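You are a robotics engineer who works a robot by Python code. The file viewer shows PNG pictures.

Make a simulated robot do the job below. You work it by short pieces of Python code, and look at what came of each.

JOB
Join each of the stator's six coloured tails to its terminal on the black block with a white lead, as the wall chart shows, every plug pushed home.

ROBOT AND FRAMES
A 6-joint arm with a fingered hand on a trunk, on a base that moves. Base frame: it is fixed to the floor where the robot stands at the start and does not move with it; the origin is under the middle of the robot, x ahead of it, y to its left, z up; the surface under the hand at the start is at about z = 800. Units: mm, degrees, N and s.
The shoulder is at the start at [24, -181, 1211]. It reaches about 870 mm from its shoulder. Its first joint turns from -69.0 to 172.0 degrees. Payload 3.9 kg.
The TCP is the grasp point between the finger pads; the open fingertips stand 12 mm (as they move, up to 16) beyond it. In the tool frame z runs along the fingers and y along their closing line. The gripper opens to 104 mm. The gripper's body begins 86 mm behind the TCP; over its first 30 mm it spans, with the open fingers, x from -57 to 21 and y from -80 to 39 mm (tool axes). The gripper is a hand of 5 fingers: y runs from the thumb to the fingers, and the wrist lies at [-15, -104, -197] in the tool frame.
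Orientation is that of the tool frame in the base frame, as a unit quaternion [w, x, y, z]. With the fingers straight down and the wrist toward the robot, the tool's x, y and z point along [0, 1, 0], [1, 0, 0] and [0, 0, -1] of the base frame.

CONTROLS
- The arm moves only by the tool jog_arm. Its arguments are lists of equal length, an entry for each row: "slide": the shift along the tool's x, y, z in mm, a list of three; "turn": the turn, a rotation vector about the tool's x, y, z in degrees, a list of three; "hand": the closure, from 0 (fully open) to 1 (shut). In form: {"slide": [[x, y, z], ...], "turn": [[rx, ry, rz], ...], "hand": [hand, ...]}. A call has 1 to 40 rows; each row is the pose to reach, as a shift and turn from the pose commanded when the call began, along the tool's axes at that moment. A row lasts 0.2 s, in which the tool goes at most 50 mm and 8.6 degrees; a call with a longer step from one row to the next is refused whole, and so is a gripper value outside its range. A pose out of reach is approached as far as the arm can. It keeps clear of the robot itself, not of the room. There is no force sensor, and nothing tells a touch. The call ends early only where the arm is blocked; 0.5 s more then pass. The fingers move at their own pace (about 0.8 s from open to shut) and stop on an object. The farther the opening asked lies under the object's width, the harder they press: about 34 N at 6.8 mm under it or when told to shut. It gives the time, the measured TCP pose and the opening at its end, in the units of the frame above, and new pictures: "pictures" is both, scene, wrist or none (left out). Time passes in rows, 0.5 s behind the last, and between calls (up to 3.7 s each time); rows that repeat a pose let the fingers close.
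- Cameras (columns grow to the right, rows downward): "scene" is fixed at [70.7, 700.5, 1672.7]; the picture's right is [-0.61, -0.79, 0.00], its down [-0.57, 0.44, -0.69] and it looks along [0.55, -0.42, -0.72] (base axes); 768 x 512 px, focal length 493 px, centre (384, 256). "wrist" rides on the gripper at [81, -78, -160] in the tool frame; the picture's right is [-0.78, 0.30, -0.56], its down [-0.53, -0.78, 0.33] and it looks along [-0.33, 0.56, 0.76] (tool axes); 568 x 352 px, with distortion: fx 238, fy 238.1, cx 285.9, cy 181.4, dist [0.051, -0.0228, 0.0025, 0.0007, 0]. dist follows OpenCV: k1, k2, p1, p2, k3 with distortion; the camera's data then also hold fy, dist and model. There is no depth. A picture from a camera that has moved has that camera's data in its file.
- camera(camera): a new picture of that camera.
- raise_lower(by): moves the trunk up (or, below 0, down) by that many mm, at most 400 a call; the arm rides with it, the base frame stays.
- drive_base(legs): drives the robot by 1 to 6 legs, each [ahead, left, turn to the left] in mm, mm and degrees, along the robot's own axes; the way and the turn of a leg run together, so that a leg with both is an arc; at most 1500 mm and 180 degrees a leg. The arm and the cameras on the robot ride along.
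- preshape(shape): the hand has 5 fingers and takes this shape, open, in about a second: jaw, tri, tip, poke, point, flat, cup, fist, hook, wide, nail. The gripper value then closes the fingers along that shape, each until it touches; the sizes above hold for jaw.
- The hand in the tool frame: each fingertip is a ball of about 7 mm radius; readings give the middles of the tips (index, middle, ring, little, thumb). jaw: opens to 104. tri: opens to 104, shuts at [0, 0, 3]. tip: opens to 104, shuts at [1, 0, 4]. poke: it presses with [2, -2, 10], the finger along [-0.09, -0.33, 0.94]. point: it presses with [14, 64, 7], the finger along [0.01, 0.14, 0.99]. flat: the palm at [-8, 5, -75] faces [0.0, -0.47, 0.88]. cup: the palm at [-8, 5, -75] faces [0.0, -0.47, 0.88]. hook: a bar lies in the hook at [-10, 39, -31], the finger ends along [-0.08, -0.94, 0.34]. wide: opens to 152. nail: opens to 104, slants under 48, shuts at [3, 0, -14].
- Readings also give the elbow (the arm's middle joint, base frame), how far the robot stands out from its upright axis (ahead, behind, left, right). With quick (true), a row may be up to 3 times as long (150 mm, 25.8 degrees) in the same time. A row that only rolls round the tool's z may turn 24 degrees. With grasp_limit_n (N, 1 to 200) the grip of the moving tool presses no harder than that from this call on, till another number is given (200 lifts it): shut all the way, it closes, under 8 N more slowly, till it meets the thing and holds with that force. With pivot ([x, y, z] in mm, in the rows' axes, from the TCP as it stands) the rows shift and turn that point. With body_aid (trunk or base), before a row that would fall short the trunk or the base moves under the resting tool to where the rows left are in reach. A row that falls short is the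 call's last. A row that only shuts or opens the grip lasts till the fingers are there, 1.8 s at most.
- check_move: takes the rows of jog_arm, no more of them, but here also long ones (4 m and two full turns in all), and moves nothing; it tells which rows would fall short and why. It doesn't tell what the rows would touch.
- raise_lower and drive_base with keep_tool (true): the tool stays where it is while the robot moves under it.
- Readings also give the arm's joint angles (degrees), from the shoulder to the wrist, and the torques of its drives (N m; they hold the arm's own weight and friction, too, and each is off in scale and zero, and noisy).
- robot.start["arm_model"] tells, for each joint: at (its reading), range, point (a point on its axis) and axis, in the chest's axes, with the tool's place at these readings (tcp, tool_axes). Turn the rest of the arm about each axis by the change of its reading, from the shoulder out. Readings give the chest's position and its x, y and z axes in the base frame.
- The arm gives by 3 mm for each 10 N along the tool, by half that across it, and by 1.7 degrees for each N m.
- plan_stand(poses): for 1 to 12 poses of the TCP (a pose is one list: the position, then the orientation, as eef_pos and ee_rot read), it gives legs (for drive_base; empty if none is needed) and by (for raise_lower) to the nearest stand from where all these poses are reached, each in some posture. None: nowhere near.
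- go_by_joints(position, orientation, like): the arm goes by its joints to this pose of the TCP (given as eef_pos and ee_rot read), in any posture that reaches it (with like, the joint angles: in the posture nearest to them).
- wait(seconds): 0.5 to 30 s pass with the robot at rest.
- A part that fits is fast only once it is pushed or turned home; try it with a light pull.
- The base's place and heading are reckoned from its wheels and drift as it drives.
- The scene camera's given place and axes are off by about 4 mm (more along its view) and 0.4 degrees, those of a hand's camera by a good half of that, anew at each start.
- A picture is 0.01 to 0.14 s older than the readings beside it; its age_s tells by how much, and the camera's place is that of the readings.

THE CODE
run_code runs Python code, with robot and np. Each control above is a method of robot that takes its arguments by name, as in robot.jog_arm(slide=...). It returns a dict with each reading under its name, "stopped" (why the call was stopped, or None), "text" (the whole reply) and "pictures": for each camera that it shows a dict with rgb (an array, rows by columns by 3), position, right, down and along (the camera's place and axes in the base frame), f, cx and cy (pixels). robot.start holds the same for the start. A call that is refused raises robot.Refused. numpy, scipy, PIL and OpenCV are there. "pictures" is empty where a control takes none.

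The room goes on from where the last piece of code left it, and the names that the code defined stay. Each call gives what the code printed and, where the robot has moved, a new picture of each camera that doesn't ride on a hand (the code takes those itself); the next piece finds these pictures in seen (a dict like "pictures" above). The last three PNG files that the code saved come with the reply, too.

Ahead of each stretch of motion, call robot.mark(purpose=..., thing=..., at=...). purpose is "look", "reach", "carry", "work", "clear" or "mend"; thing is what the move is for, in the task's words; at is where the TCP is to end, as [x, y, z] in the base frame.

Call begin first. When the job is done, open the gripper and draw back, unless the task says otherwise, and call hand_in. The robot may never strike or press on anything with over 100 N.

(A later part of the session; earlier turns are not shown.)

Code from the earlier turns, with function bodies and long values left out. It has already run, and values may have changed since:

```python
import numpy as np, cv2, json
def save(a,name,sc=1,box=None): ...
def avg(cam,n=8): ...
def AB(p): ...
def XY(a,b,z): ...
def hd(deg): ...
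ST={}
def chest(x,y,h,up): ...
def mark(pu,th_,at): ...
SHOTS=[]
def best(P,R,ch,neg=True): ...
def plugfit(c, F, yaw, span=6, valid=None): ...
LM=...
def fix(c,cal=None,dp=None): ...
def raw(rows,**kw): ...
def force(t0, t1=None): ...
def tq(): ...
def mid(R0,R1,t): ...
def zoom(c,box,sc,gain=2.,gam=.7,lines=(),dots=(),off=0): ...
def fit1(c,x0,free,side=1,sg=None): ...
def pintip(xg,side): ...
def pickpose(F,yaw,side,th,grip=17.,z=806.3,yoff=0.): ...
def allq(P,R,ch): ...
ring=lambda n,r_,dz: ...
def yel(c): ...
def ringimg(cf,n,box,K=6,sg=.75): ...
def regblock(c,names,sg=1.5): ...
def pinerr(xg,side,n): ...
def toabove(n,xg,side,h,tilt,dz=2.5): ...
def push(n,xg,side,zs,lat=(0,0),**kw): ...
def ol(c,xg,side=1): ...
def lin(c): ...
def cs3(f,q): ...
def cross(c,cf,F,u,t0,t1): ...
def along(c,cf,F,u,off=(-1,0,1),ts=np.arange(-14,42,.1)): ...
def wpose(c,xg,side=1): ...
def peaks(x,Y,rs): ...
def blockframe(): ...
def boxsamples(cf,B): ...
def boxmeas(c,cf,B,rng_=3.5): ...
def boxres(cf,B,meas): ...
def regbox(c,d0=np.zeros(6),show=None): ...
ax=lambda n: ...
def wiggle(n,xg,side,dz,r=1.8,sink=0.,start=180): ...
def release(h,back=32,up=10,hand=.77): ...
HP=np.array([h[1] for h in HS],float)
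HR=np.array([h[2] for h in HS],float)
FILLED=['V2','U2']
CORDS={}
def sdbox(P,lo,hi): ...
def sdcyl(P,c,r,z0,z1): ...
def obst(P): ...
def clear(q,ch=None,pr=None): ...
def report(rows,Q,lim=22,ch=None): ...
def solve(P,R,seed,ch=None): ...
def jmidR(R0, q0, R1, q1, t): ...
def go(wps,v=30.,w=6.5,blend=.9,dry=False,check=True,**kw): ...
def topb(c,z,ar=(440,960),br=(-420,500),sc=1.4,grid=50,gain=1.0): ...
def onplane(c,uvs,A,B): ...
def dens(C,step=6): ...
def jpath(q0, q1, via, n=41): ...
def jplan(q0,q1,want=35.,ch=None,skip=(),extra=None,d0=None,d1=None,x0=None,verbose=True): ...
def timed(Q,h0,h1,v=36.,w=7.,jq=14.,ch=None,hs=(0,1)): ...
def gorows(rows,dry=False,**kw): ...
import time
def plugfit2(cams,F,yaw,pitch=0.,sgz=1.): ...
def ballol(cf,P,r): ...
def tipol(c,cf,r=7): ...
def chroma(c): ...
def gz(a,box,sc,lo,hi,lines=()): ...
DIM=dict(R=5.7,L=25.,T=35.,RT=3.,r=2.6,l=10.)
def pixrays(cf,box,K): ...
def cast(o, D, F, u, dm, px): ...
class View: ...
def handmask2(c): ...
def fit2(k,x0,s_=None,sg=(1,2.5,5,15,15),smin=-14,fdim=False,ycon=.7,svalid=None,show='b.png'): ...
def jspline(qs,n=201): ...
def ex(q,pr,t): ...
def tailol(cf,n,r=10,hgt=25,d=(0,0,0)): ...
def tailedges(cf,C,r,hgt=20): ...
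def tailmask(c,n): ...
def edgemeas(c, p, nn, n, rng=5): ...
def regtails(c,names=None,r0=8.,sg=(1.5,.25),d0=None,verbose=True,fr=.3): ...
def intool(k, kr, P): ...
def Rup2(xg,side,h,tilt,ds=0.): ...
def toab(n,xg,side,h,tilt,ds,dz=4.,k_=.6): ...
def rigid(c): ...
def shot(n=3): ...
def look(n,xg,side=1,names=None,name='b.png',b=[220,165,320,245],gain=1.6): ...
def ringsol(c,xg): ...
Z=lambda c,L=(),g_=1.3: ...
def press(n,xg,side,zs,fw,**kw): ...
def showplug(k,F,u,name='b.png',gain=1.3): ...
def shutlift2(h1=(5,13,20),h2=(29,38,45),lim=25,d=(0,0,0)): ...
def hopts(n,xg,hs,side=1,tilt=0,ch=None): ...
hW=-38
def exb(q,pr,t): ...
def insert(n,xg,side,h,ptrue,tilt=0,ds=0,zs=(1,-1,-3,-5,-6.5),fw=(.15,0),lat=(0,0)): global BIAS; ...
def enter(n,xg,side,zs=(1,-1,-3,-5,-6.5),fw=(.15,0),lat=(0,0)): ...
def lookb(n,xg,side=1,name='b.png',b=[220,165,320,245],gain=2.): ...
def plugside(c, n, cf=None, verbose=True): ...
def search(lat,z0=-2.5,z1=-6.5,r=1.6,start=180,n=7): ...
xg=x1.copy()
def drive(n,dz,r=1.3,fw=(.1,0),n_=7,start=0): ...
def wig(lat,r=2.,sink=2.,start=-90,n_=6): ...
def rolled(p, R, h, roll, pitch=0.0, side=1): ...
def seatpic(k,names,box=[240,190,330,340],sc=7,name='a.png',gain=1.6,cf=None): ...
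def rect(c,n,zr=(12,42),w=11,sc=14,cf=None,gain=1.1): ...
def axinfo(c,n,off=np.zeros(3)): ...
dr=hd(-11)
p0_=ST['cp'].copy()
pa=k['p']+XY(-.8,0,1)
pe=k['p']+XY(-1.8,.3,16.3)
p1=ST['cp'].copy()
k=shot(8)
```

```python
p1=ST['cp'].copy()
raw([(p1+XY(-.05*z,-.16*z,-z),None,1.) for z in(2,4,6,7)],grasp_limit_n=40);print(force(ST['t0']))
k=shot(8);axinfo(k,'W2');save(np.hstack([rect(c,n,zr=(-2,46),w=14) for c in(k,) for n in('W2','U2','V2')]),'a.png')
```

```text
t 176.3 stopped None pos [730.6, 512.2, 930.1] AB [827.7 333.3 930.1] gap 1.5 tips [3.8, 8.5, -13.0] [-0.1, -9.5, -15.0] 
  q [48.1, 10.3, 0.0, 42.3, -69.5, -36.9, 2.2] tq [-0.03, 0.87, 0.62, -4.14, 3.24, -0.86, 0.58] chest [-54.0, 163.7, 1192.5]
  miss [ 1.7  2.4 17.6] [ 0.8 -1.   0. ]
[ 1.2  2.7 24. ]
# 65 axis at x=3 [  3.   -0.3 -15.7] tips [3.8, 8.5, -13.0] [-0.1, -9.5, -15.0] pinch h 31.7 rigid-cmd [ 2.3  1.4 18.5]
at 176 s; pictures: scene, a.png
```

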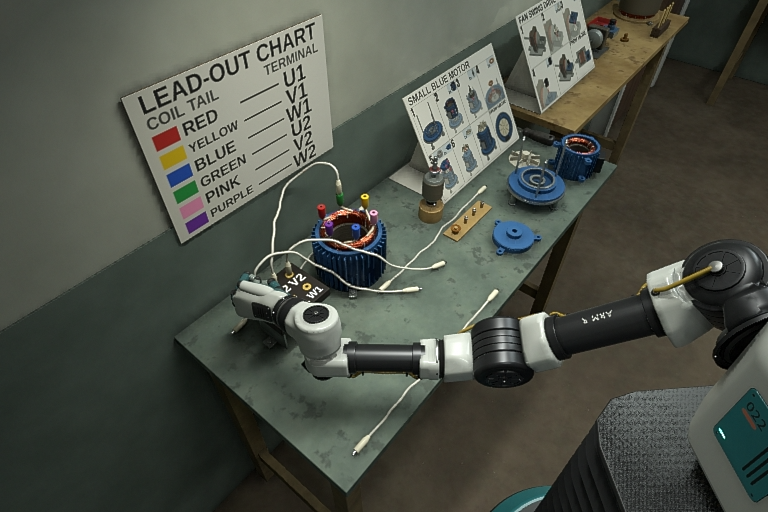

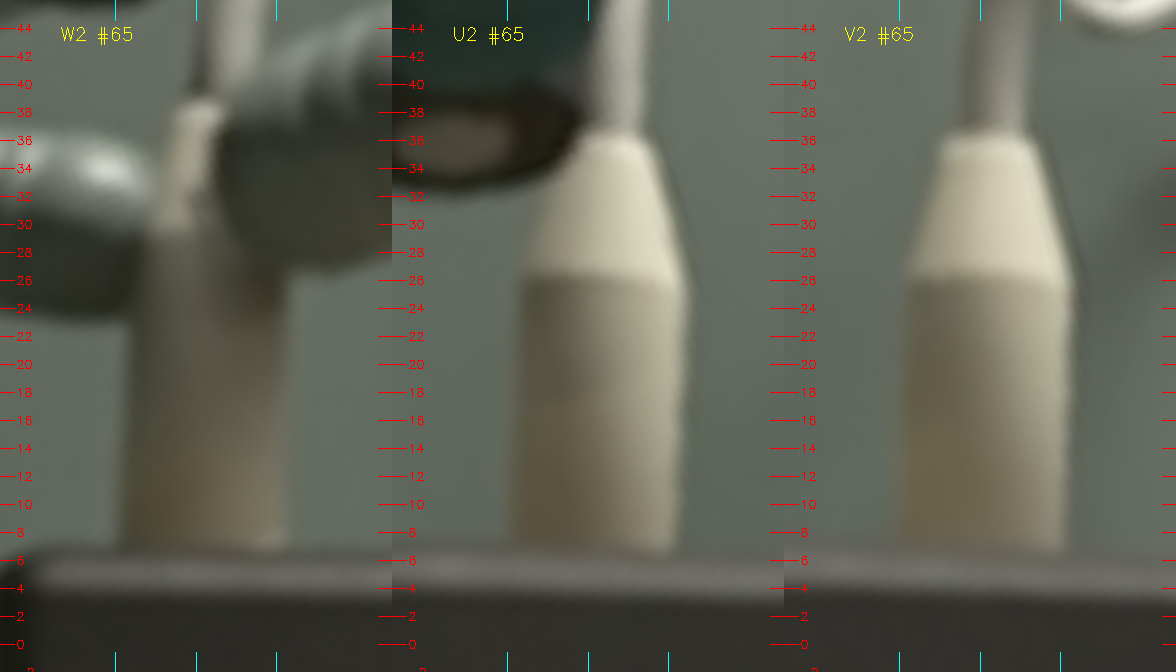

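```python
mark('mend','white lead plug into terminal W2',ST['p']+[0,0,12])
p0_=ST['cp'].copy();pa=SHOTS[63]['cp']+[0,0,-2];pe=SHOTS[59]['cp']+[0,0,1]
raw([(p0_+(pa-p0_)*t,None,1.) for t in(.3,.6,.9)]+[(pa,None,.84),(pa+(pe-pa)*.5,None,.84),(pe,None,.84),(pe,None,1.)],grasp_limit_n=5)
ka=shot(3);axinfo(ka,'W2');ST['t0']=tq()
pf=pe+2*hd(hW)
raw([(pe+(pf-pe)*min(1,z/4)+[0,0,z],None,1.) for z in(1.5,4,8,13,18,20)],grasp_limit_n=25);print(force(ST['t0']))
k=shot(8);axinfo(k,'W2');save(np.hstack([rect(c,n,zr=(-6,56),w=14,sc=12) for c in(k,) for n in('W2','U2','V2')]),'a.png')
b=[200,160,330,260];save(zoom(k,b,9,gain=1.8,lines=ol(k,xg)),'b.png')
```

```text
t 179.0 stopped None pos [727.5, 512.5, 924.6] AB [824.7 334.3 924.6] gap 8.1 tips [4.3, 9.2, -14.0] [2.0, -12.7, -15.8] 
  q [47.5, 9.6, 0.0, 43.6, -67.9, -38.0, -0.2] tq [16.53, 4.16, 0.48, 6.78, -0.57, 0.36, -0.01] chest [-49.1, 164.2, 1192.8]
  miss [ 1.1 -1.6  0.1] [ 0. -0.  0.]
# 66 axis at x=3 [  3.   -0.2 -12.3] tips [4.3, 9.2, -14.0] [2.0, -12.7, -15.8] pinch h 24.5 rigid-cmd [ 1.  -1.4 -0. ]
t 180.6 stopped None pos [729.9, 511.7, 945.4] AB [826.9 333.  945.4] gap 5.1 tips [4.0, 7.8, -13.7] [3.2, -10.8, -15.9] 
  q [48.1, 9.6, 0.0, 46.3, -64.2, -39.3, -5.1] tq [17.41, 4.09, 0.5, 7.81, -0.71, 0.34, -0.03] chest [-49.0, 164.3, 1192.8]
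  miss [ 1.6 -1.6  0.9] [ 0. -0.  0.]
[ 1.3  0.  -1.5]
# 67 axis at x=3 [  3.   -0.6 -14.1] tips [4.0, 7.8, -13.7] [3.2, -10.8, -15.9] pinch h 45.8 rigid-cmd [ 1.1 -0.9  0.9]
at 181 s; pictures: scene, a.png, b.png
```

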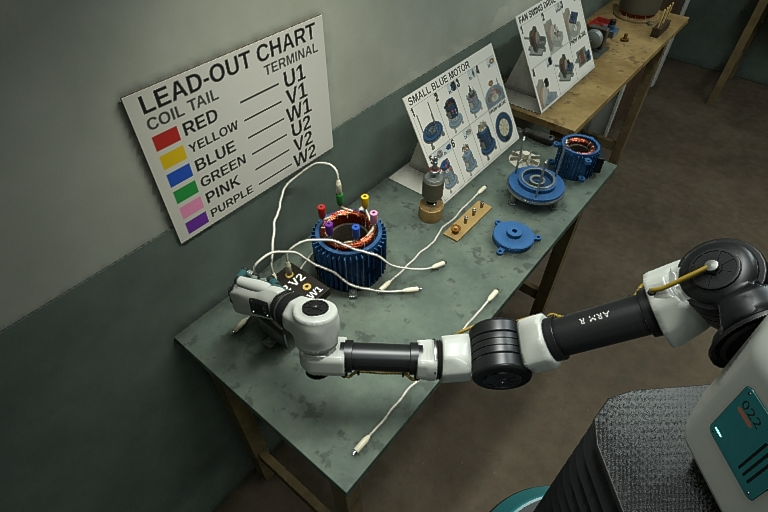

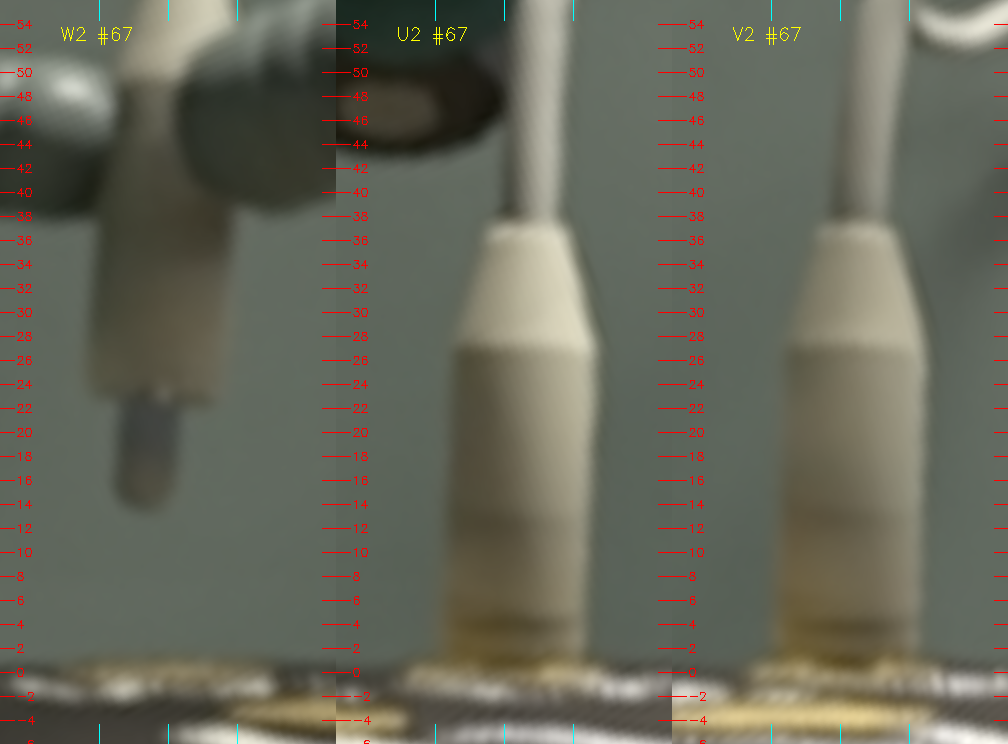

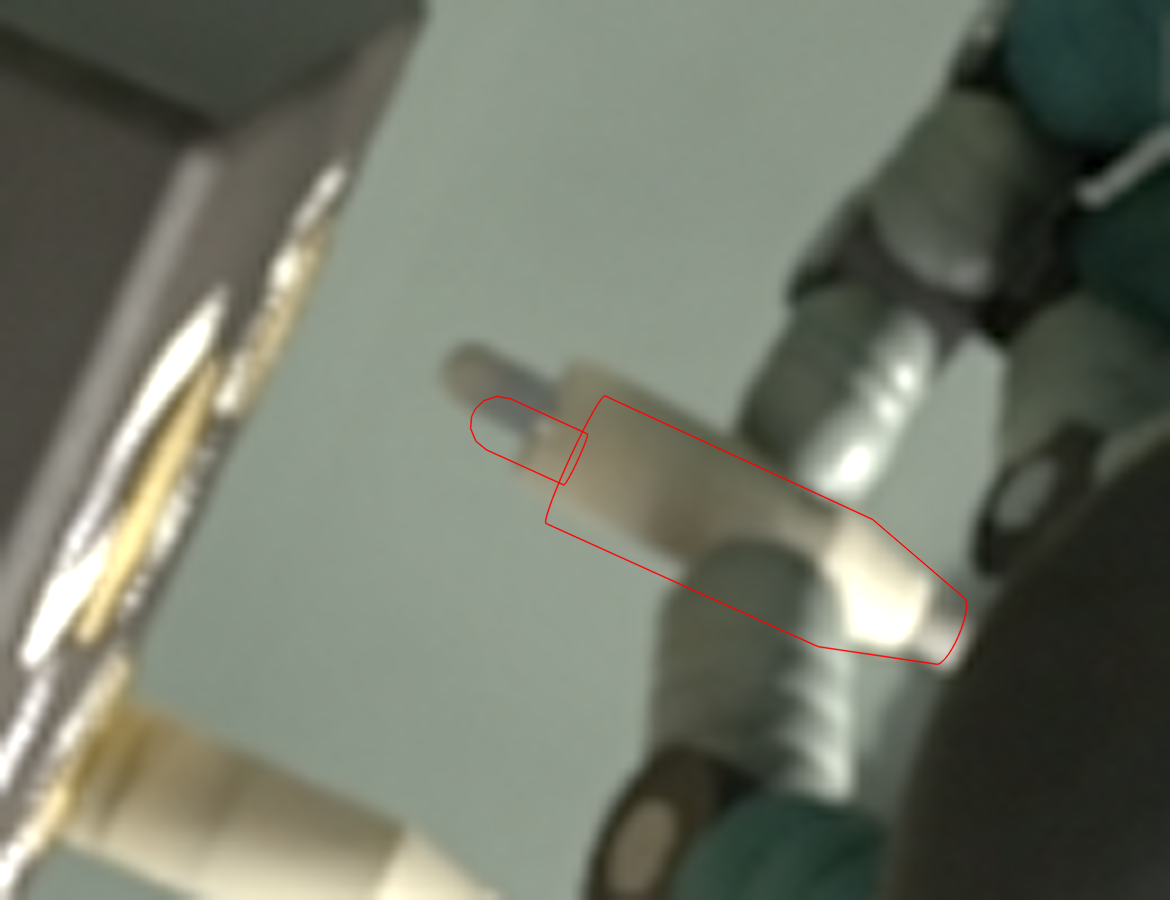

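```python
DIM.update(R=5.75,L=26.3,T=36.7,r=2.6,l=9.6);PL=26.3;PT_=36.7;PINR=2.6;PINL=9.6
k=shot(12)
for p_ in(5,10,15):
    x1,sc=fit1(k,[-1.3,-13.8,22.3,p_,2],[0,2,4],sg=np.array([.7,3,2,6,10]));print(x1,pintip(x1,1),round(sc,1))
    y=fit2(k,x1,None,show='t.png',sg=(1,1.5,3,15,15))
d=regblock(k,['W2','U1','V1'])
b=[235,185,315,240];save(np.hstack([zoom(k,b,11,gain=2.2),zoom(k,b,11,gain=2.2,lines=ringsol(k,y[:5]))]),'b.png')
```

```text
[ -1.4 -13.8  23.    5.   -0.1] [ 35.5  -1.5 -11. ] 61.3
fit [-1.37, -14.04, 22.84, 11.75, 2.57, 0.0, 0.0, 0.0, 5.75, 9.6, 2.6] sd [0.5, 1.2, 0.4, 3.5, 1.9] cost 22.4 tip [34.7  0.1 -7.4]
[ -1.3 -13.8  22.7  10.    2.2] [34.8 -0.1 -8.2] 61.8
fit [-1.38, -14.05, 22.83, 12.2, 2.79, -0.0, 0.0, 0.0, 5.75, 9.6, 2.6] sd [0.5, 1.1, 0.4, 3.5, 1.9] cost 22.4 tip [34.7  0.2 -7.2]
[ -1.3 -13.8  22.8  15.    4.7] [34.2  1.3 -5.4] 61.7
fit [-1.37, -14.06, 22.83, 12.6, 2.95, 0.0, -0.0, -0.0, 5.75, 9.6, 2.6] sd [0.5, 1.2, 0.4, 3.4, 1.9] cost 22.4 tip [34.6  0.3 -7. ]
camera shift (a,b,z) [-0.49, 0.13, -1.14] corr 0.716 ['W2', 'U1', 'V1']
at 181 s; pictures: t.png, b.png
```

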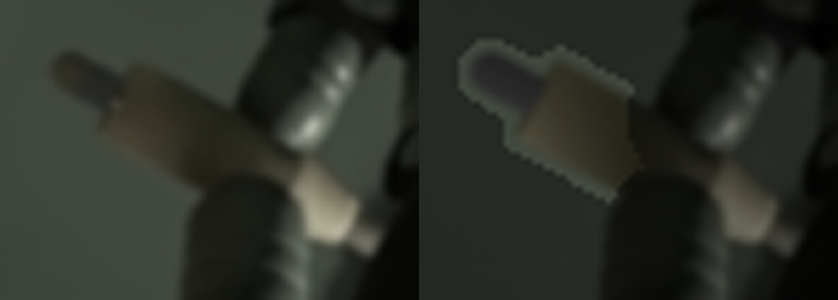

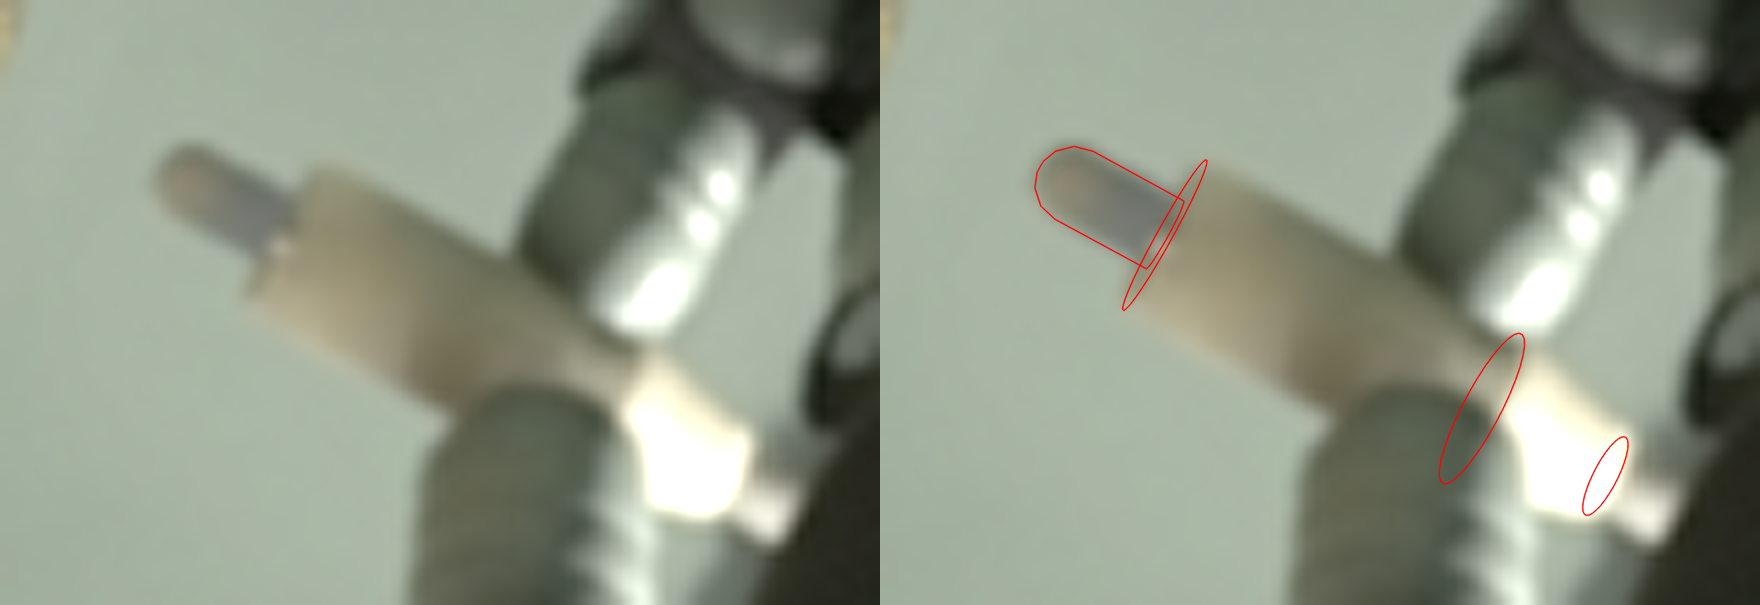

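```python
xg=y[:5].copy();Ri=Rup2(xg,1,hW,0,-1.5);Pi=LM['W2']-Ri@pintip(xg,1)+XY(-1.3,-.6,0);ST['Pi']=Pi;ST['tg']=LM['W2']-Ri@pintip(xg,1)
mark('work','white lead plug into terminal W2',Pi+[0,0,-11])
R1=ST['cR'].copy();raw([(Pi+[0,0,10.5],mid(R1,Ri,.6),1.),(Pi+[0,0,7],Ri,1.),(Pi+[0,0,4],Ri,1.),(Pi+[0,0,3],Ri,1.)]);ST['t0']=tq()
def rview(k,names,zr=(-4,48),name='a.png',sc=13):save(np.hstack([rect(k,n,zr=zr,w=14,sc=sc) for n in names]),name)
k=shot(8);axinfo(k,'W2');print('pin-sock',AB(k['p']+k['R']@pintip(xg,1)-LM['W2']));rview(k,('W2','U2','V2'))
```

```text
t 181.6 stopped None pos [729.3, 511.9, 934.6] AB [826.3 333.3 934.6] gap 5.1 tips [4.0, 7.8, -13.7] [3.2, -10.8, -15.9] 
  q [47.7, 9.7, 0.0, 44.3, -67.6, -38.4, -4.8] tq [17.63, 5.29, 0.4, 7.02, -0.81, 0.5, 0.04] chest [-49.0, 164.3, 1192.8]
  miss [ 0.9  0.1 -1. ] [ 0.1 -0.  -0.3]
# 69 axis at x=3 [  3.    0.3 -14.1] tips [4.0, 7.8, -13.7] [3.2, -10.8, -15.9] pinch h 34.7 rigid-cmd [ 0.8 -0.1 -0.6]
pin-sock [-0.5 -0.6  2.4]
at 182 s; pictures: scene, a.png
```

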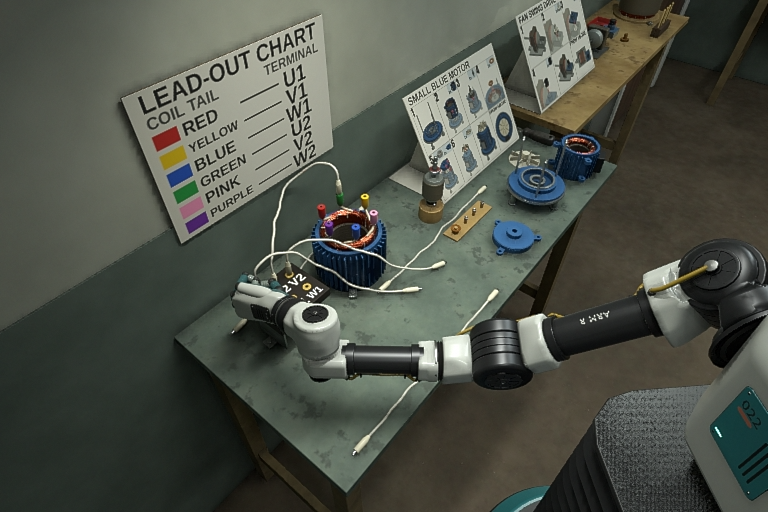

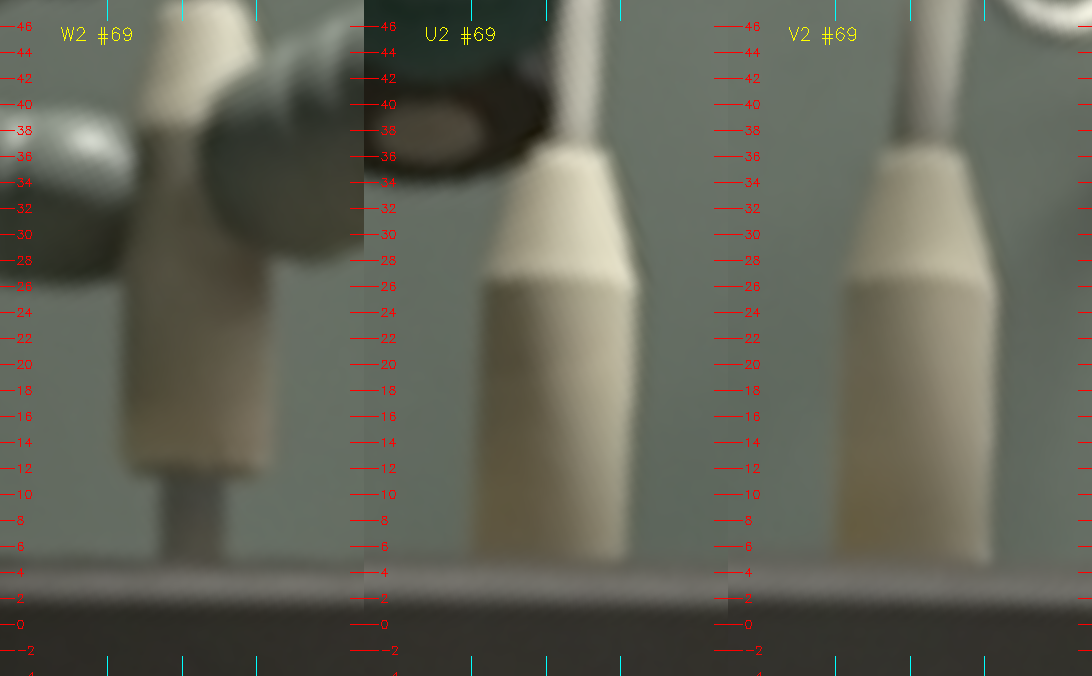

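```python
enter('W2',xg,1,zs=(1.5,-.5,-2.5,-4.5,-6),lat=(.1,.3),fw=(.05,-.08))
k=shot(8);axinfo(k,'W2');print('pin-sock',AB(k['p']+k['R']@pintip(xg,1)-LM['W2']));rview(k,('W2','U2','V2'))
```

```text
t 182.9 stopped None pos [729.1, 512.6, 929.8] AB [826.3 334.  929.8] gap 5.2 tips [4.0, 7.8, -13.7] [3.2, -10.8, -15.9] 
  q [47.9, 9.8, 0.0, 42.5, -69.5, -37.7, -2.3] tq [14.37, 4.51, 0.68, 4.77, -0.08, 0.23, 0.15] chest [-49.5, 164.7, 1193.5]
  miss [0.3 0.9 3.2] [ 0.1 -0.1 -0.3]
pin [-0.4  0.  -2.8] F [0.6 0.6 4.5]
# 70 axis at x=3 [  3.   -0.1 -13.5] tips [4.0, 7.8, -13.7] [3.2, -10.8, -15.9] pinch h 28.9 rigid-cmd [0.2 0.8 2.7]
pin-sock [-0.6  0.1 -3.4]
at 183 s; pictures: scene, a.png
```

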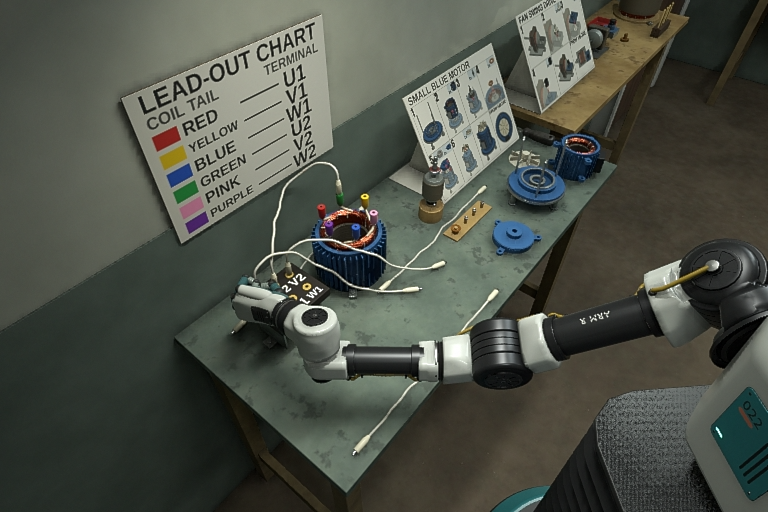

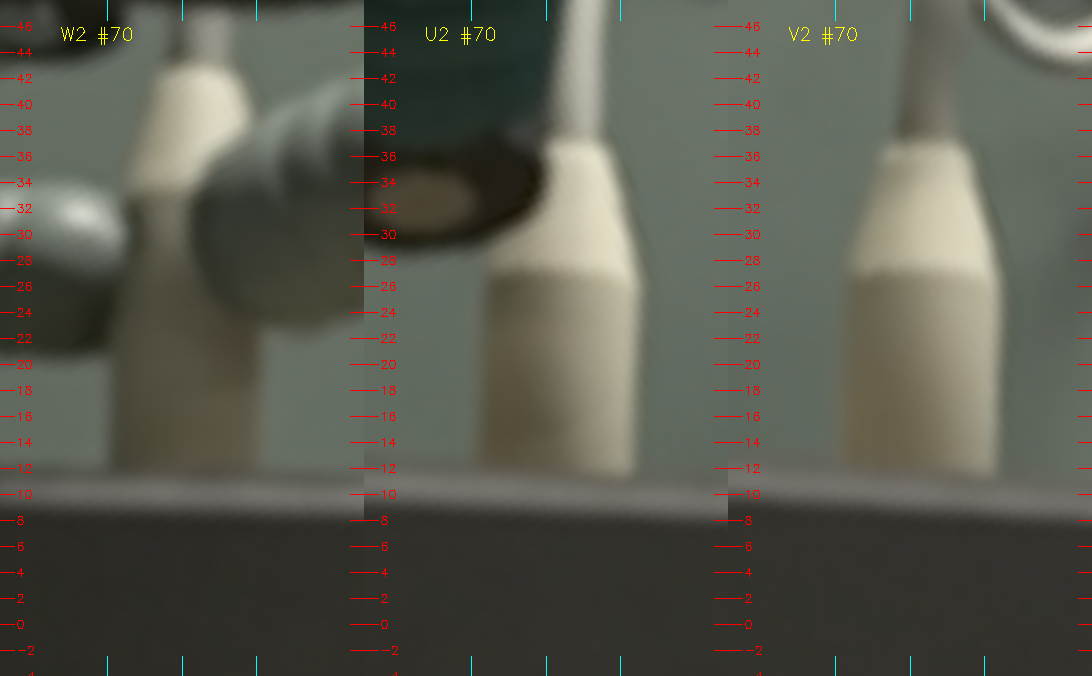

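```python
p1=ST['cp'].copy()
raw([(p1+XY(0,-.2*z,-z),None,1.) for z in(2,4.5,7,9.5,12,13.5)],grasp_limit_n=32);print(force(ST['t0']))
k=shot(8);axinfo(k,'W2');print('pin-sock',AB(k['p']+k['R']@pintip(xg,1)-LM['W2']));rview(k,('W2','U2','V2'))
```

```text
t 184.4 stopped None pos [730.8, 511.0, 925.2] AB [827.6 332.1 925.2] gap 4.0 tips [3.3, 8.4, -12.5] [-0.5, -10.5, -16.1] 
  q [47.9, 10.2, 0.0, 40.9, -71.8, -36.7, 1.1] tq [5.98, 4.33, 0.64, -0.36, 1.81, -1.18, 0.17] chest [-52.4, 164.9, 1192.6]
  miss [ 1.4  1.9 12.1] [ 0.7 -0.5 -0.1]
[ 4.1  5.8 14.8]
# 71 axis at x=3 [  3.    0.1 -15.4] tips [3.3, 8.4, -12.5] [-0.5, -10.5, -16.1] pinch h 24.7 rigid-cmd [ 1.5  2.1 11.6]
pin-sock [ 1.  -1.  -7.9]
at 184 s; pictures: scene, a.png
```

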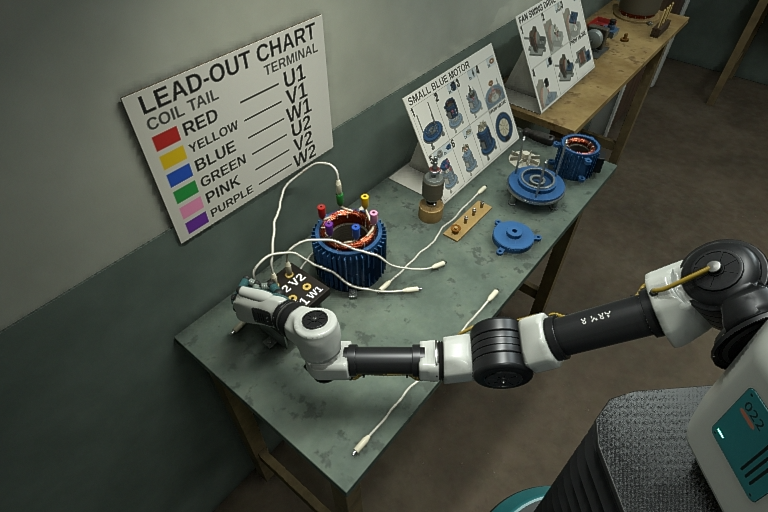

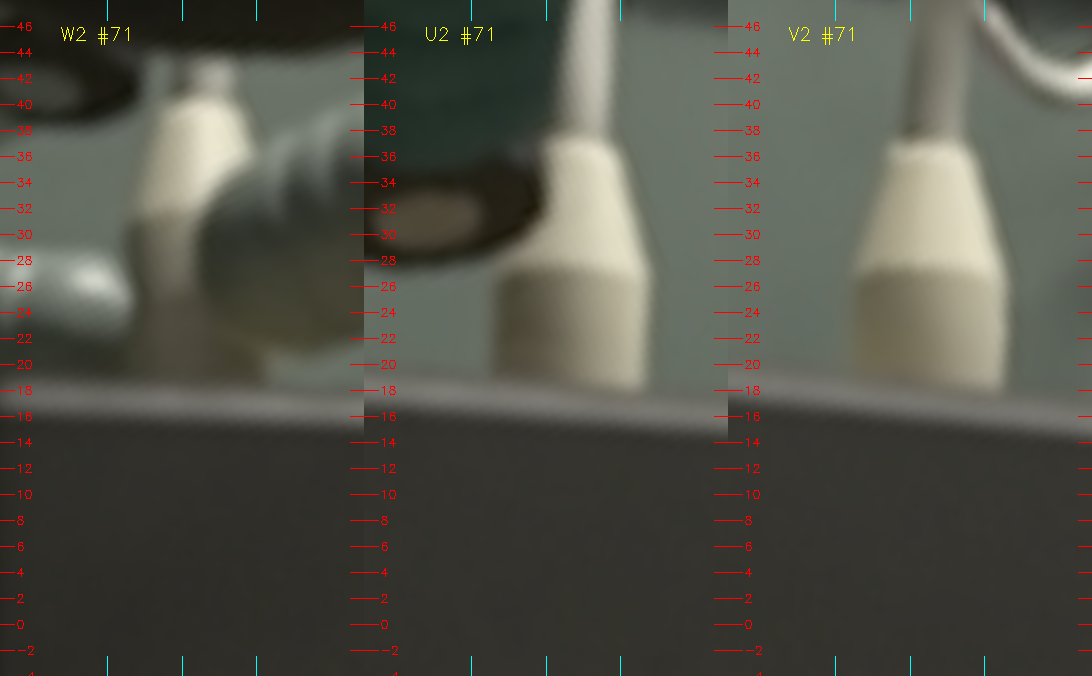

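```python
p1=ST['cp'].copy();dr=hd(-11);lf=hd(79)
pts=[(-1,0,.5),(-2,1.2,1),(-2.5,-1.2,1.3),(-3.2,0,1.6),(-4,1.2,1.8),(-4.5,-1.2,2),(-4.5,0,2.2)]
raw([(p1+a*dr+b_*lf+[0,0,-z],None,1.) for a,b_,z in pts],grasp_limit_n=40);print(force(ST['t0']))
k=shot(8);axinfo(k,'W2');print('pin-sock',AB(k['p']+k['R']@pintip(xg,1)-LM['W2']));rview(k,('W2','U2','V2'))
```

```text
t 185.8 stopped None pos [725.8, 512.8, 919.8] AB [823.1 335.  919.8] gap 4.0 tips [3.3, 8.4, -12.5] [1.4, -11.3, -16.5] 
  q [47.0, 9.9, 0.0, 41.9, -71.8, -37.0, 1.0] tq [6.99, 4.64, 0.6, 1.4, 1.56, -1.27, 0.11] chest [-50.2, 164.9, 1193.1]
  miss [0.9 3.9 8.9] [ 0.7 -0.5 -0.1]
[ 5.6  6.2 12.3]
# 72 axis at x=3 [  3.    1.2 -11.1] tips [3.3, 8.4, -12.5] [1.4, -11.3, -16.5] pinch h 18.7 rigid-cmd [2.  3.  8.7]
pin-sock [ -3.    0.7 -13.1]
at 186 s; pictures: scene, a.png
```

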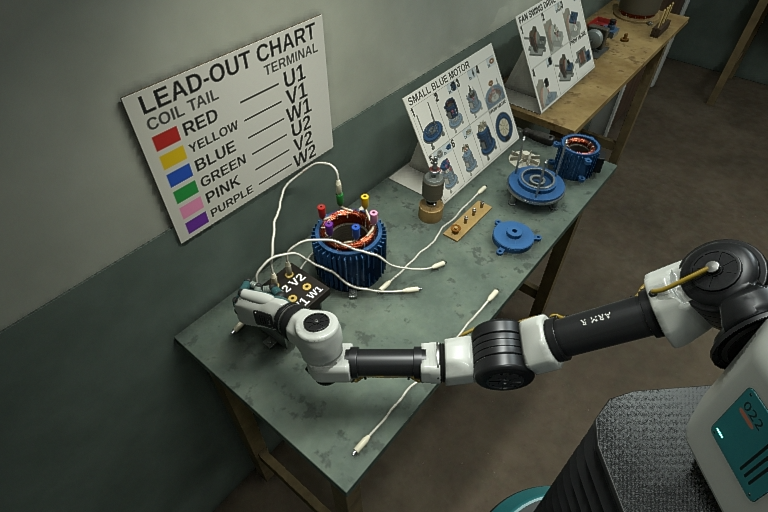

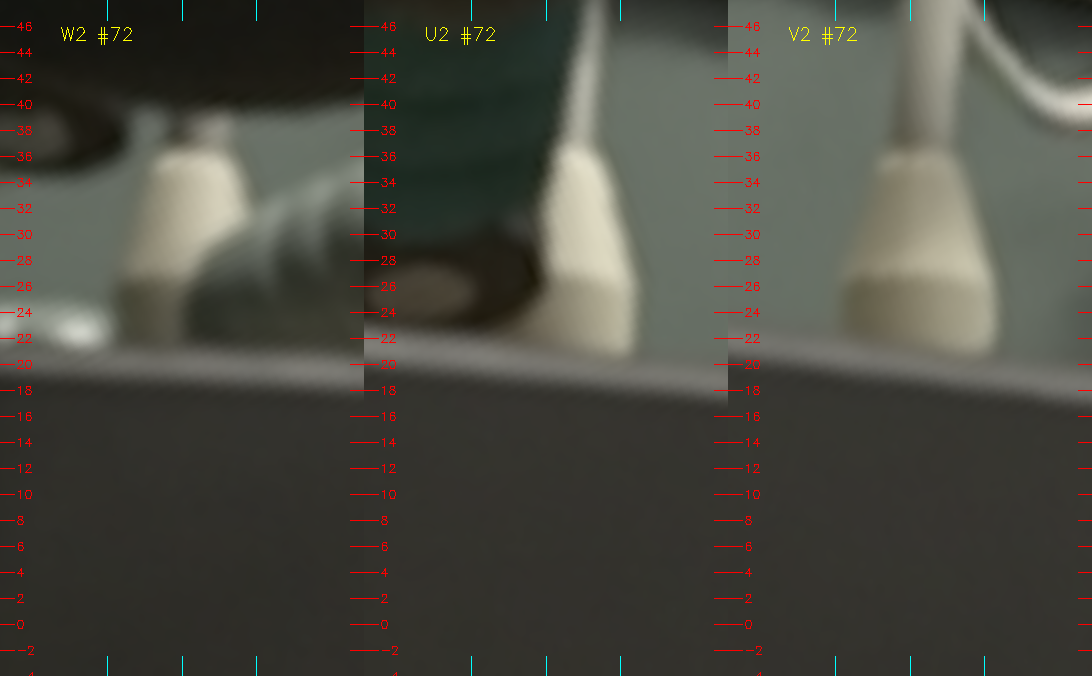

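```python
def pull(k,up=4.,lat=(-.8,-.3)):
    p0_=ST['cp'].copy();pa=k['p']+XY(lat[0],lat[1],0);raw([(p0_+(pa-p0_)*.5,None,1.),(pa,None,1.),(pa+[0,0,up*.6],None,1.),(pa+[0,0,up],None,1.)]);print('F',force(ST['t0']))
pull(k,5.)
k=shot(8);axinfo(k,'W2');rview(k,('W2','U2','V2'))
s=avg('scene',8);sf=fix(s);save(topb(sf,808,ar=(440,960),br=(-200,500),sc=2),'b.png')
```

```text
t 186.9 stopped None pos [727.1, 512.0, 921.6] AB [824.2 333.9 921.6] gap 4.2 tips [4.6, 7.8, -13.9] [3.7, -10.9, -16.2] 
  q [47.0, 9.5, 0.0, 43.3, -69.6, -38.0, -2.2] tq [18.22, 5.64, 0.85, 8.66, -1.17, -0.04, -0.19] chest [-48.5, 166.1, 1192.9]
  miss [ 1.6  0.2 -2.9] [ 0.   0.1 -0.2]
F [ 4.7  2.  -3.1]
# 73 axis at x=3 [  3.    1.3 -12. ] tips [4.6, 7.8, -13.9] [3.7, -10.9, -16.2] pinch h 21.1 rigid-cmd [ 1.4 -0.3 -2.8]
at 187 s; pictures: scene, a.png, b.png
```

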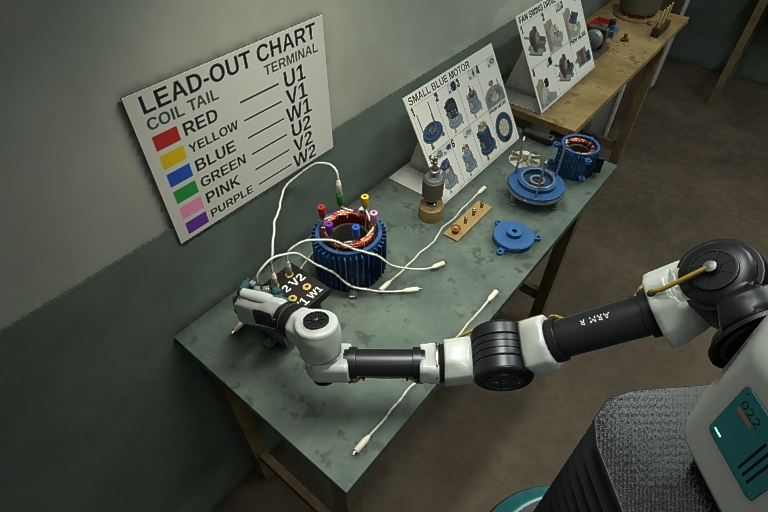

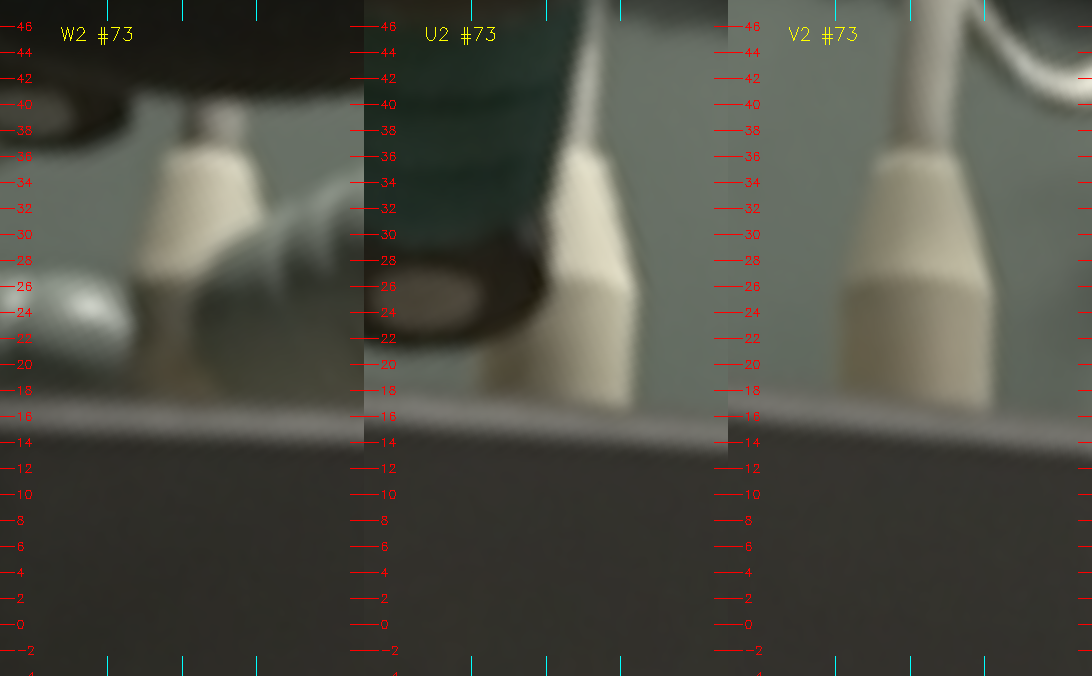

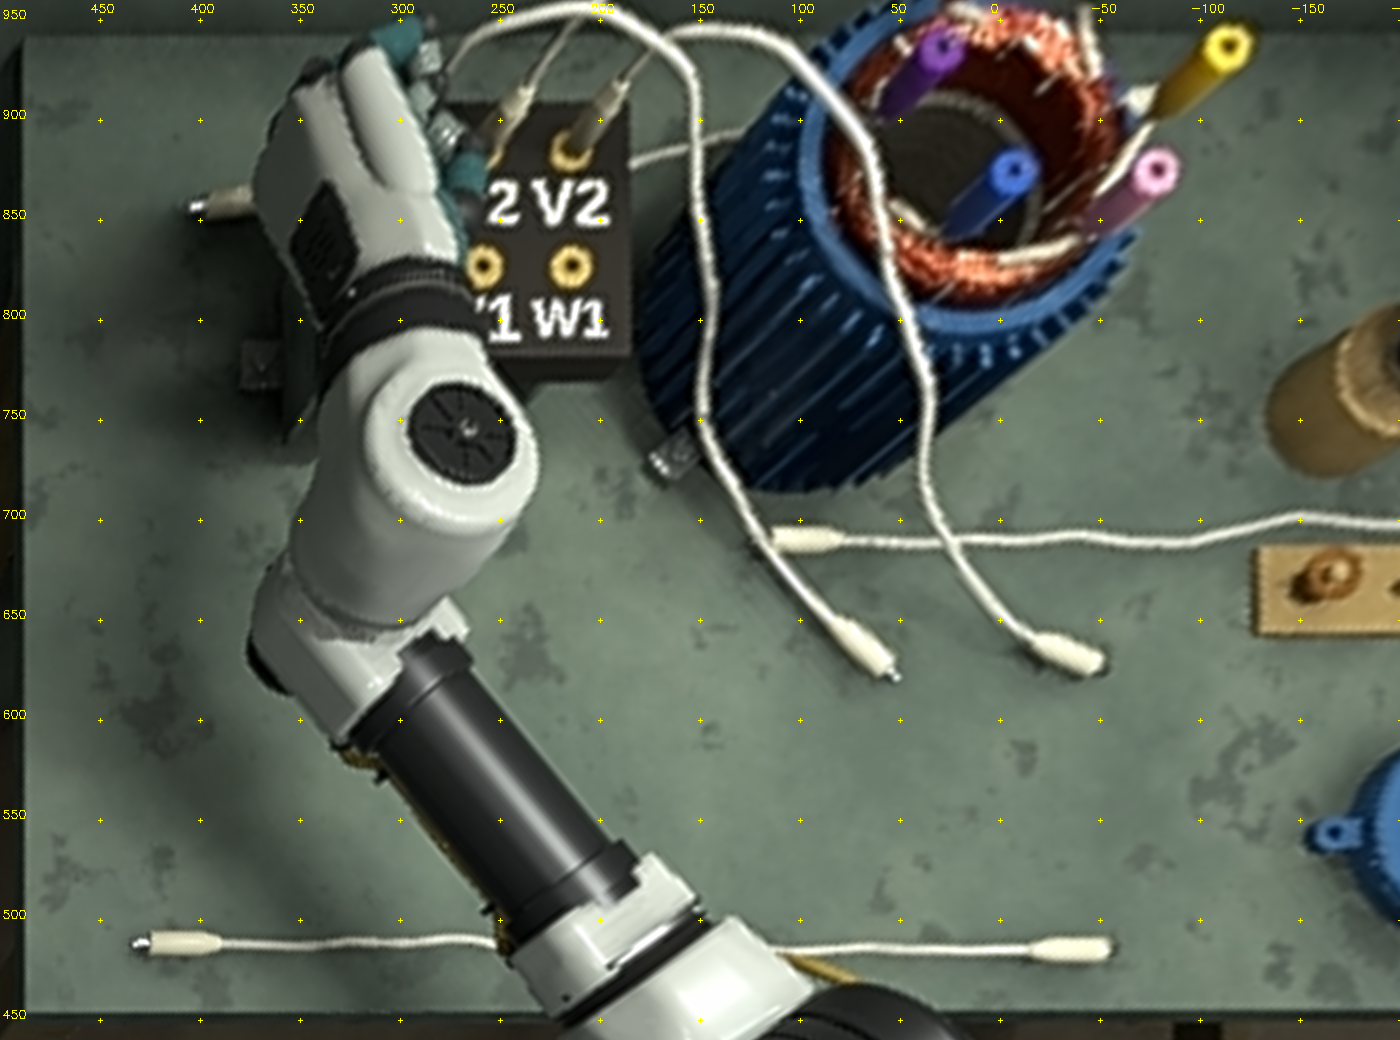

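```python
FILLED.append('W2')
FR3,yR3,_=plugfit(sf,XY(627,56,808),-133);FR4,yR4,_=plugfit(sf,XY(629,-50,808),-108);FL1,yL1,_=plugfit(sf,XY(489,425,808),90);FR1,yR1,_=plugfit(sf,XY(486,-53,808),-90)
print(AB(FR3),yR3,AB(FR4),yR4,AB(FL1),yL1,AB(FR1),yR1)
xn=np.array([-.5,-12,20,11,0.])
def insP(n,h,side=1,x=None):
    x=xn if x is None else x;R=Rup2(x,side,h,0);return LM[n]+[0,0,-11]-R@pintip(x,side),R
POS={
 'L1l':([pickpose(FL1,yL1,1,t,19) for t in(15,22)],[]),
 'R1A':([pickpose(FR1,yR1+d,1,t,19) for t in(8,15) for d in(0,-10)],[]),
 'R3A':([pickpose(FR3,yR3+d,1,t,19) for t in(-8,0,8) for d in(0,-12)],[]),
 'R4A':([pickpose(FR4,yR4+d,1,t,19) for t in(4,10) for d in(0,-12)],[]),
 'Rf':([pickpose(XY(545,90,808),-145+d,1,t,19) for t in(12,18) for d in(0,-10)],[]),
 'L6':([pickpose(XY(858,397,808),97,1,t,15) for t in(-28,-35)],[]),
 'U1':([insP('U1',h) for h in(-35,-15,10,30)],[]),
 'V1':([insP('V1',h) for h in(25,32,40)],['U1']),
 'W1':([insP('W1',h) for h in(25,32,40)],['U1','V1']),
 'V1-':([insP('V1',h) for h in(-30,-38,-45)],['W1']),
 'U1-':([insP('U1',h) for h in(-30,-38,-45)],['W1','V1']),
 'red':([insP('red',h) for h in(-45,-35,-22)],[]),
 'yel':([insP('yellow',h) for h in(-40,-25,-10,10)],['red','purple']),
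 'pur':([insP('purple',h) for h in(-45,-30,-15,0)],['red']),
 'pink':([insP('pink',h) for h in(-40,-25,-10,10)],['red','purple','yellow']),
 'blue':([insP('blue',h) for h in(-45,-30,-18)],['red','purple','yellow','pink'])}
CS=dict(CORDS);CORDS.clear();F0=list(FILLED)
for k_,(L,fl) in POS.items():
    FILLED[:]=F0+fl;o=[]
    for P,R in L:
        d={n:v.min() for n,v in ((n,v-HR) for n,v in obst(HP@R.T+P).items()) if n!='bench' and n[:3]!=k_[:3] and not(n=='block' and k_[0] in 'UVW')};n=min(d,key=d.get);o.append((n,round(d[n])))
    print(k_,o)
FILLED[:]=F0;CORDS.update(CS)
t_=time.time();import itertools
RES={}
for a,b_,h,up in itertools.product((-70,0,70,140,210),(0,90,180),(0,15,30,45,60),(-80,20,120)):
    xy=XY(a,b_,0);ch=chest(xy[0],xy[1],h+13.1,up)
    RES[a,b_,h,up]={k_:[best(P,R,ch)[0] for P,R in L] for k_,(L,fl) in POS.items()}
print(time.time()-t_)
ks=list(POS);print(ks)
for s_,r in sorted(RES.items(),key=lambda x:-sum(min(max(v),12) if max(v)>0 else -5 for v in x[1].values()))[:25]:print(s_,[max(r[k_]) for k_ in ks])
```

```text
[626.4  56.2 808. ] -131.1826657362316 [627.7 -47.6 808. ] -113.80266764394909 [488.8 423.7 808. ] 89.65875019298838 [485.6 -49.9 808. ] -89.99457172292693
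L1l [('block', 189), ('block', 188)]
R1A [('stator', 99), ('stator', 99), ('stator', 89), ('stator', 85)]
R3A [('stator', 10), ('stator', 18), ('stator', -8), ('stator', 4), ('stator', -23), ('stator', -13)]
R4A [('rotor', 33), ('rotor', 34), ('stator', 21), ('stator', 37)]
Rf [('pink', 23), ('stator', 38), ('pink', 6), ('stator', 20)]
L6 [('block', 1), ('block', 12)]
U1 [('plug W2', 32), ('plug W2', 39), ('plug U2', 35), ('plug U2', 22)]
V1 [('plug U1', 7), ('stator', 10), ('stator', -11)]
W1 [('plug V1', 7), ('stator', 2), ('stator', -13)]
V1- [('plug W1', 10), ('plug W1', 15), ('plug W1', 19)]
U1- [('plug V1', 10), ('plug V1', 15), ('plug V1', 19)]
red [('blue', 16), ('blue', 15), ('plug green', 15)]
yel [('plug green', 18), ('pink', 19), ('pink', 14), ('pink', 15)]
pur [('blue', 13), ('blue', 13), ('blue', 13), ('blue', 16)]
pink [('blue', 13), ('blue', 13), ('blue', 14), ('blue', 19)]
blue [('plug purple', 16), ('plug pink', 20), ('plug pink', 12)]
14.317901372909546
['L1l', 'R1A', 'R3A', 'R4A', 'Rf', 'L6', 'U1', 'V1', 'W1', 'V1-', 'U1-', 'red', 'yel', 'pur', 'pink', 'blue']
(70, 90, 45, -80) [-43, 18, 42, 15, 32, -99, 35, 35, 29, 17, 15, 47, 31, 37, 24, 33]
(0, 0, 60, 20) [3, 28, 40, 12, 35, -99, 18, 19, 16, 19, 2, 37, 53, 46, 47, 49]
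(70, 90, 45, 20) [-34, 14, 34, 9, 26, -99, 26, 29, 26, 18, 17, 41, 43, 35, 36, 32]
(70, 0, 60, 20) [-12, 29, 46, 24, 42, -99, 25, 18, 6, 31, 27, 51, 41, 48, 36, 38]
(70, 180, 45, 20) [-35, 26, 45, 13, 42, -99, 20, 18, 5, 21, 18, 46, 38, 44, 29, 35]
(140, 0, 60, 120) [-19, 23, 48, 37, 45, -99, 21, 15, 3, 19, 11, 37, 42, 31, 37, 28]
(140, 90, 45, 120) [-39, 8, 40, 18, 30, -99, 19, 21, 19, 9, 9, 28, 30, 18, 31, 20]
(0, 0, 60, -80) [3, -99, 33, 9, 31, -99, 28, 27, 22, 37, 30, 50, 42, 53, 35, 38]
(210, 0, 60, 120) [-33, 20, 43, 40, 38, -99, 9, 10, 6, 10, 11, 30, 32, 21, 27, 11]
(0, 180, 45, 20) [-13, 18, 23, -99, 22, -99, 29, 21, 20, 32, 30, 35, 38, 43, 44, 50]
(140, 90, 45, 20) [-57, 18, 37, 28, 30, -99, 27, 28, 23, 3, 4, 37, 30, 29, 22, 20]
(-70, 180, 45, -80) [7, 8, 7, -99, 7, -99, 33, 32, 31, 32, 28, 33, 37, 43, 47, 52]
(140, 0, 60, 20) [-29, 17, 43, -99, 34, -99, 18, 12, 7, 19, 21, 45, 29, 34, 26, 26]
(0, 90, 45, -80) [-18, 5, 20, -6, 16, -99, 35, 37, 35, 26, 23, 45, 47, 46, 38, 41]
(140, 0, 45, -80) [-57, 8, 26, 21, 17, -99, 23, 39, 34, 3, 5, 32, 28, 22, 15, 7]
(-70, 0, 60, -80) [20, 3, 23, -99, 22, -99, 29, 30, 28, 18, 0, 34, 50, 41, 47, 51]
(70, 0, 45, -80) [-34, 0, 22, 2, 12, -99, 33, 42, 40, 14, 12, 39, 41, 35, 28, 29]
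(140, 180, 45, 120) [-43, 26, 48, 22, 41, -99, 16, 8, -99, 10, 8, 36, 43, 33, 36, 37]
(70, 90, 45, 120) [-23, 4, 32, 13, 25, -99, 9, 18, 17, 16, -99, 35, 36, 28, 29, 25]
(0, 90, 45, 20) [-15, 0, 22, -99, 16, -99, 27, 25, 24, 25, 13, 34, 39, 38, 46, 38]
(70, 90, 60, 120) [-12, 30, 48, 27, 48, -99, 19, -99, -99, 31, 23, 48, 41, 43, 43, 46]
(140, 90, 60, 120) [-28, 26, 46, 38, 41, -99, 20, -6, -99, 19, 20, 49, 34, 42, 34, 36]
(70, 0, 60, 120) [-6, 20, 48, 24, 40, -99, 12, 9, 3, 6, -99, 37, 47, 38, 42, 33]
(70, 180, 45, 120) [-25, 16, 34, -99, 30, -99, 21, 11, -99, 23, 22, 34, 36, 35, 42, 32]
(140, 0, 45, 20) [-44, -5, 29, 13, 17, -99, 20, 34, 33, 7, 8, 25, 29, 25, 20, 2]
at 187 s; pictures: none, as the robot has not moved
```

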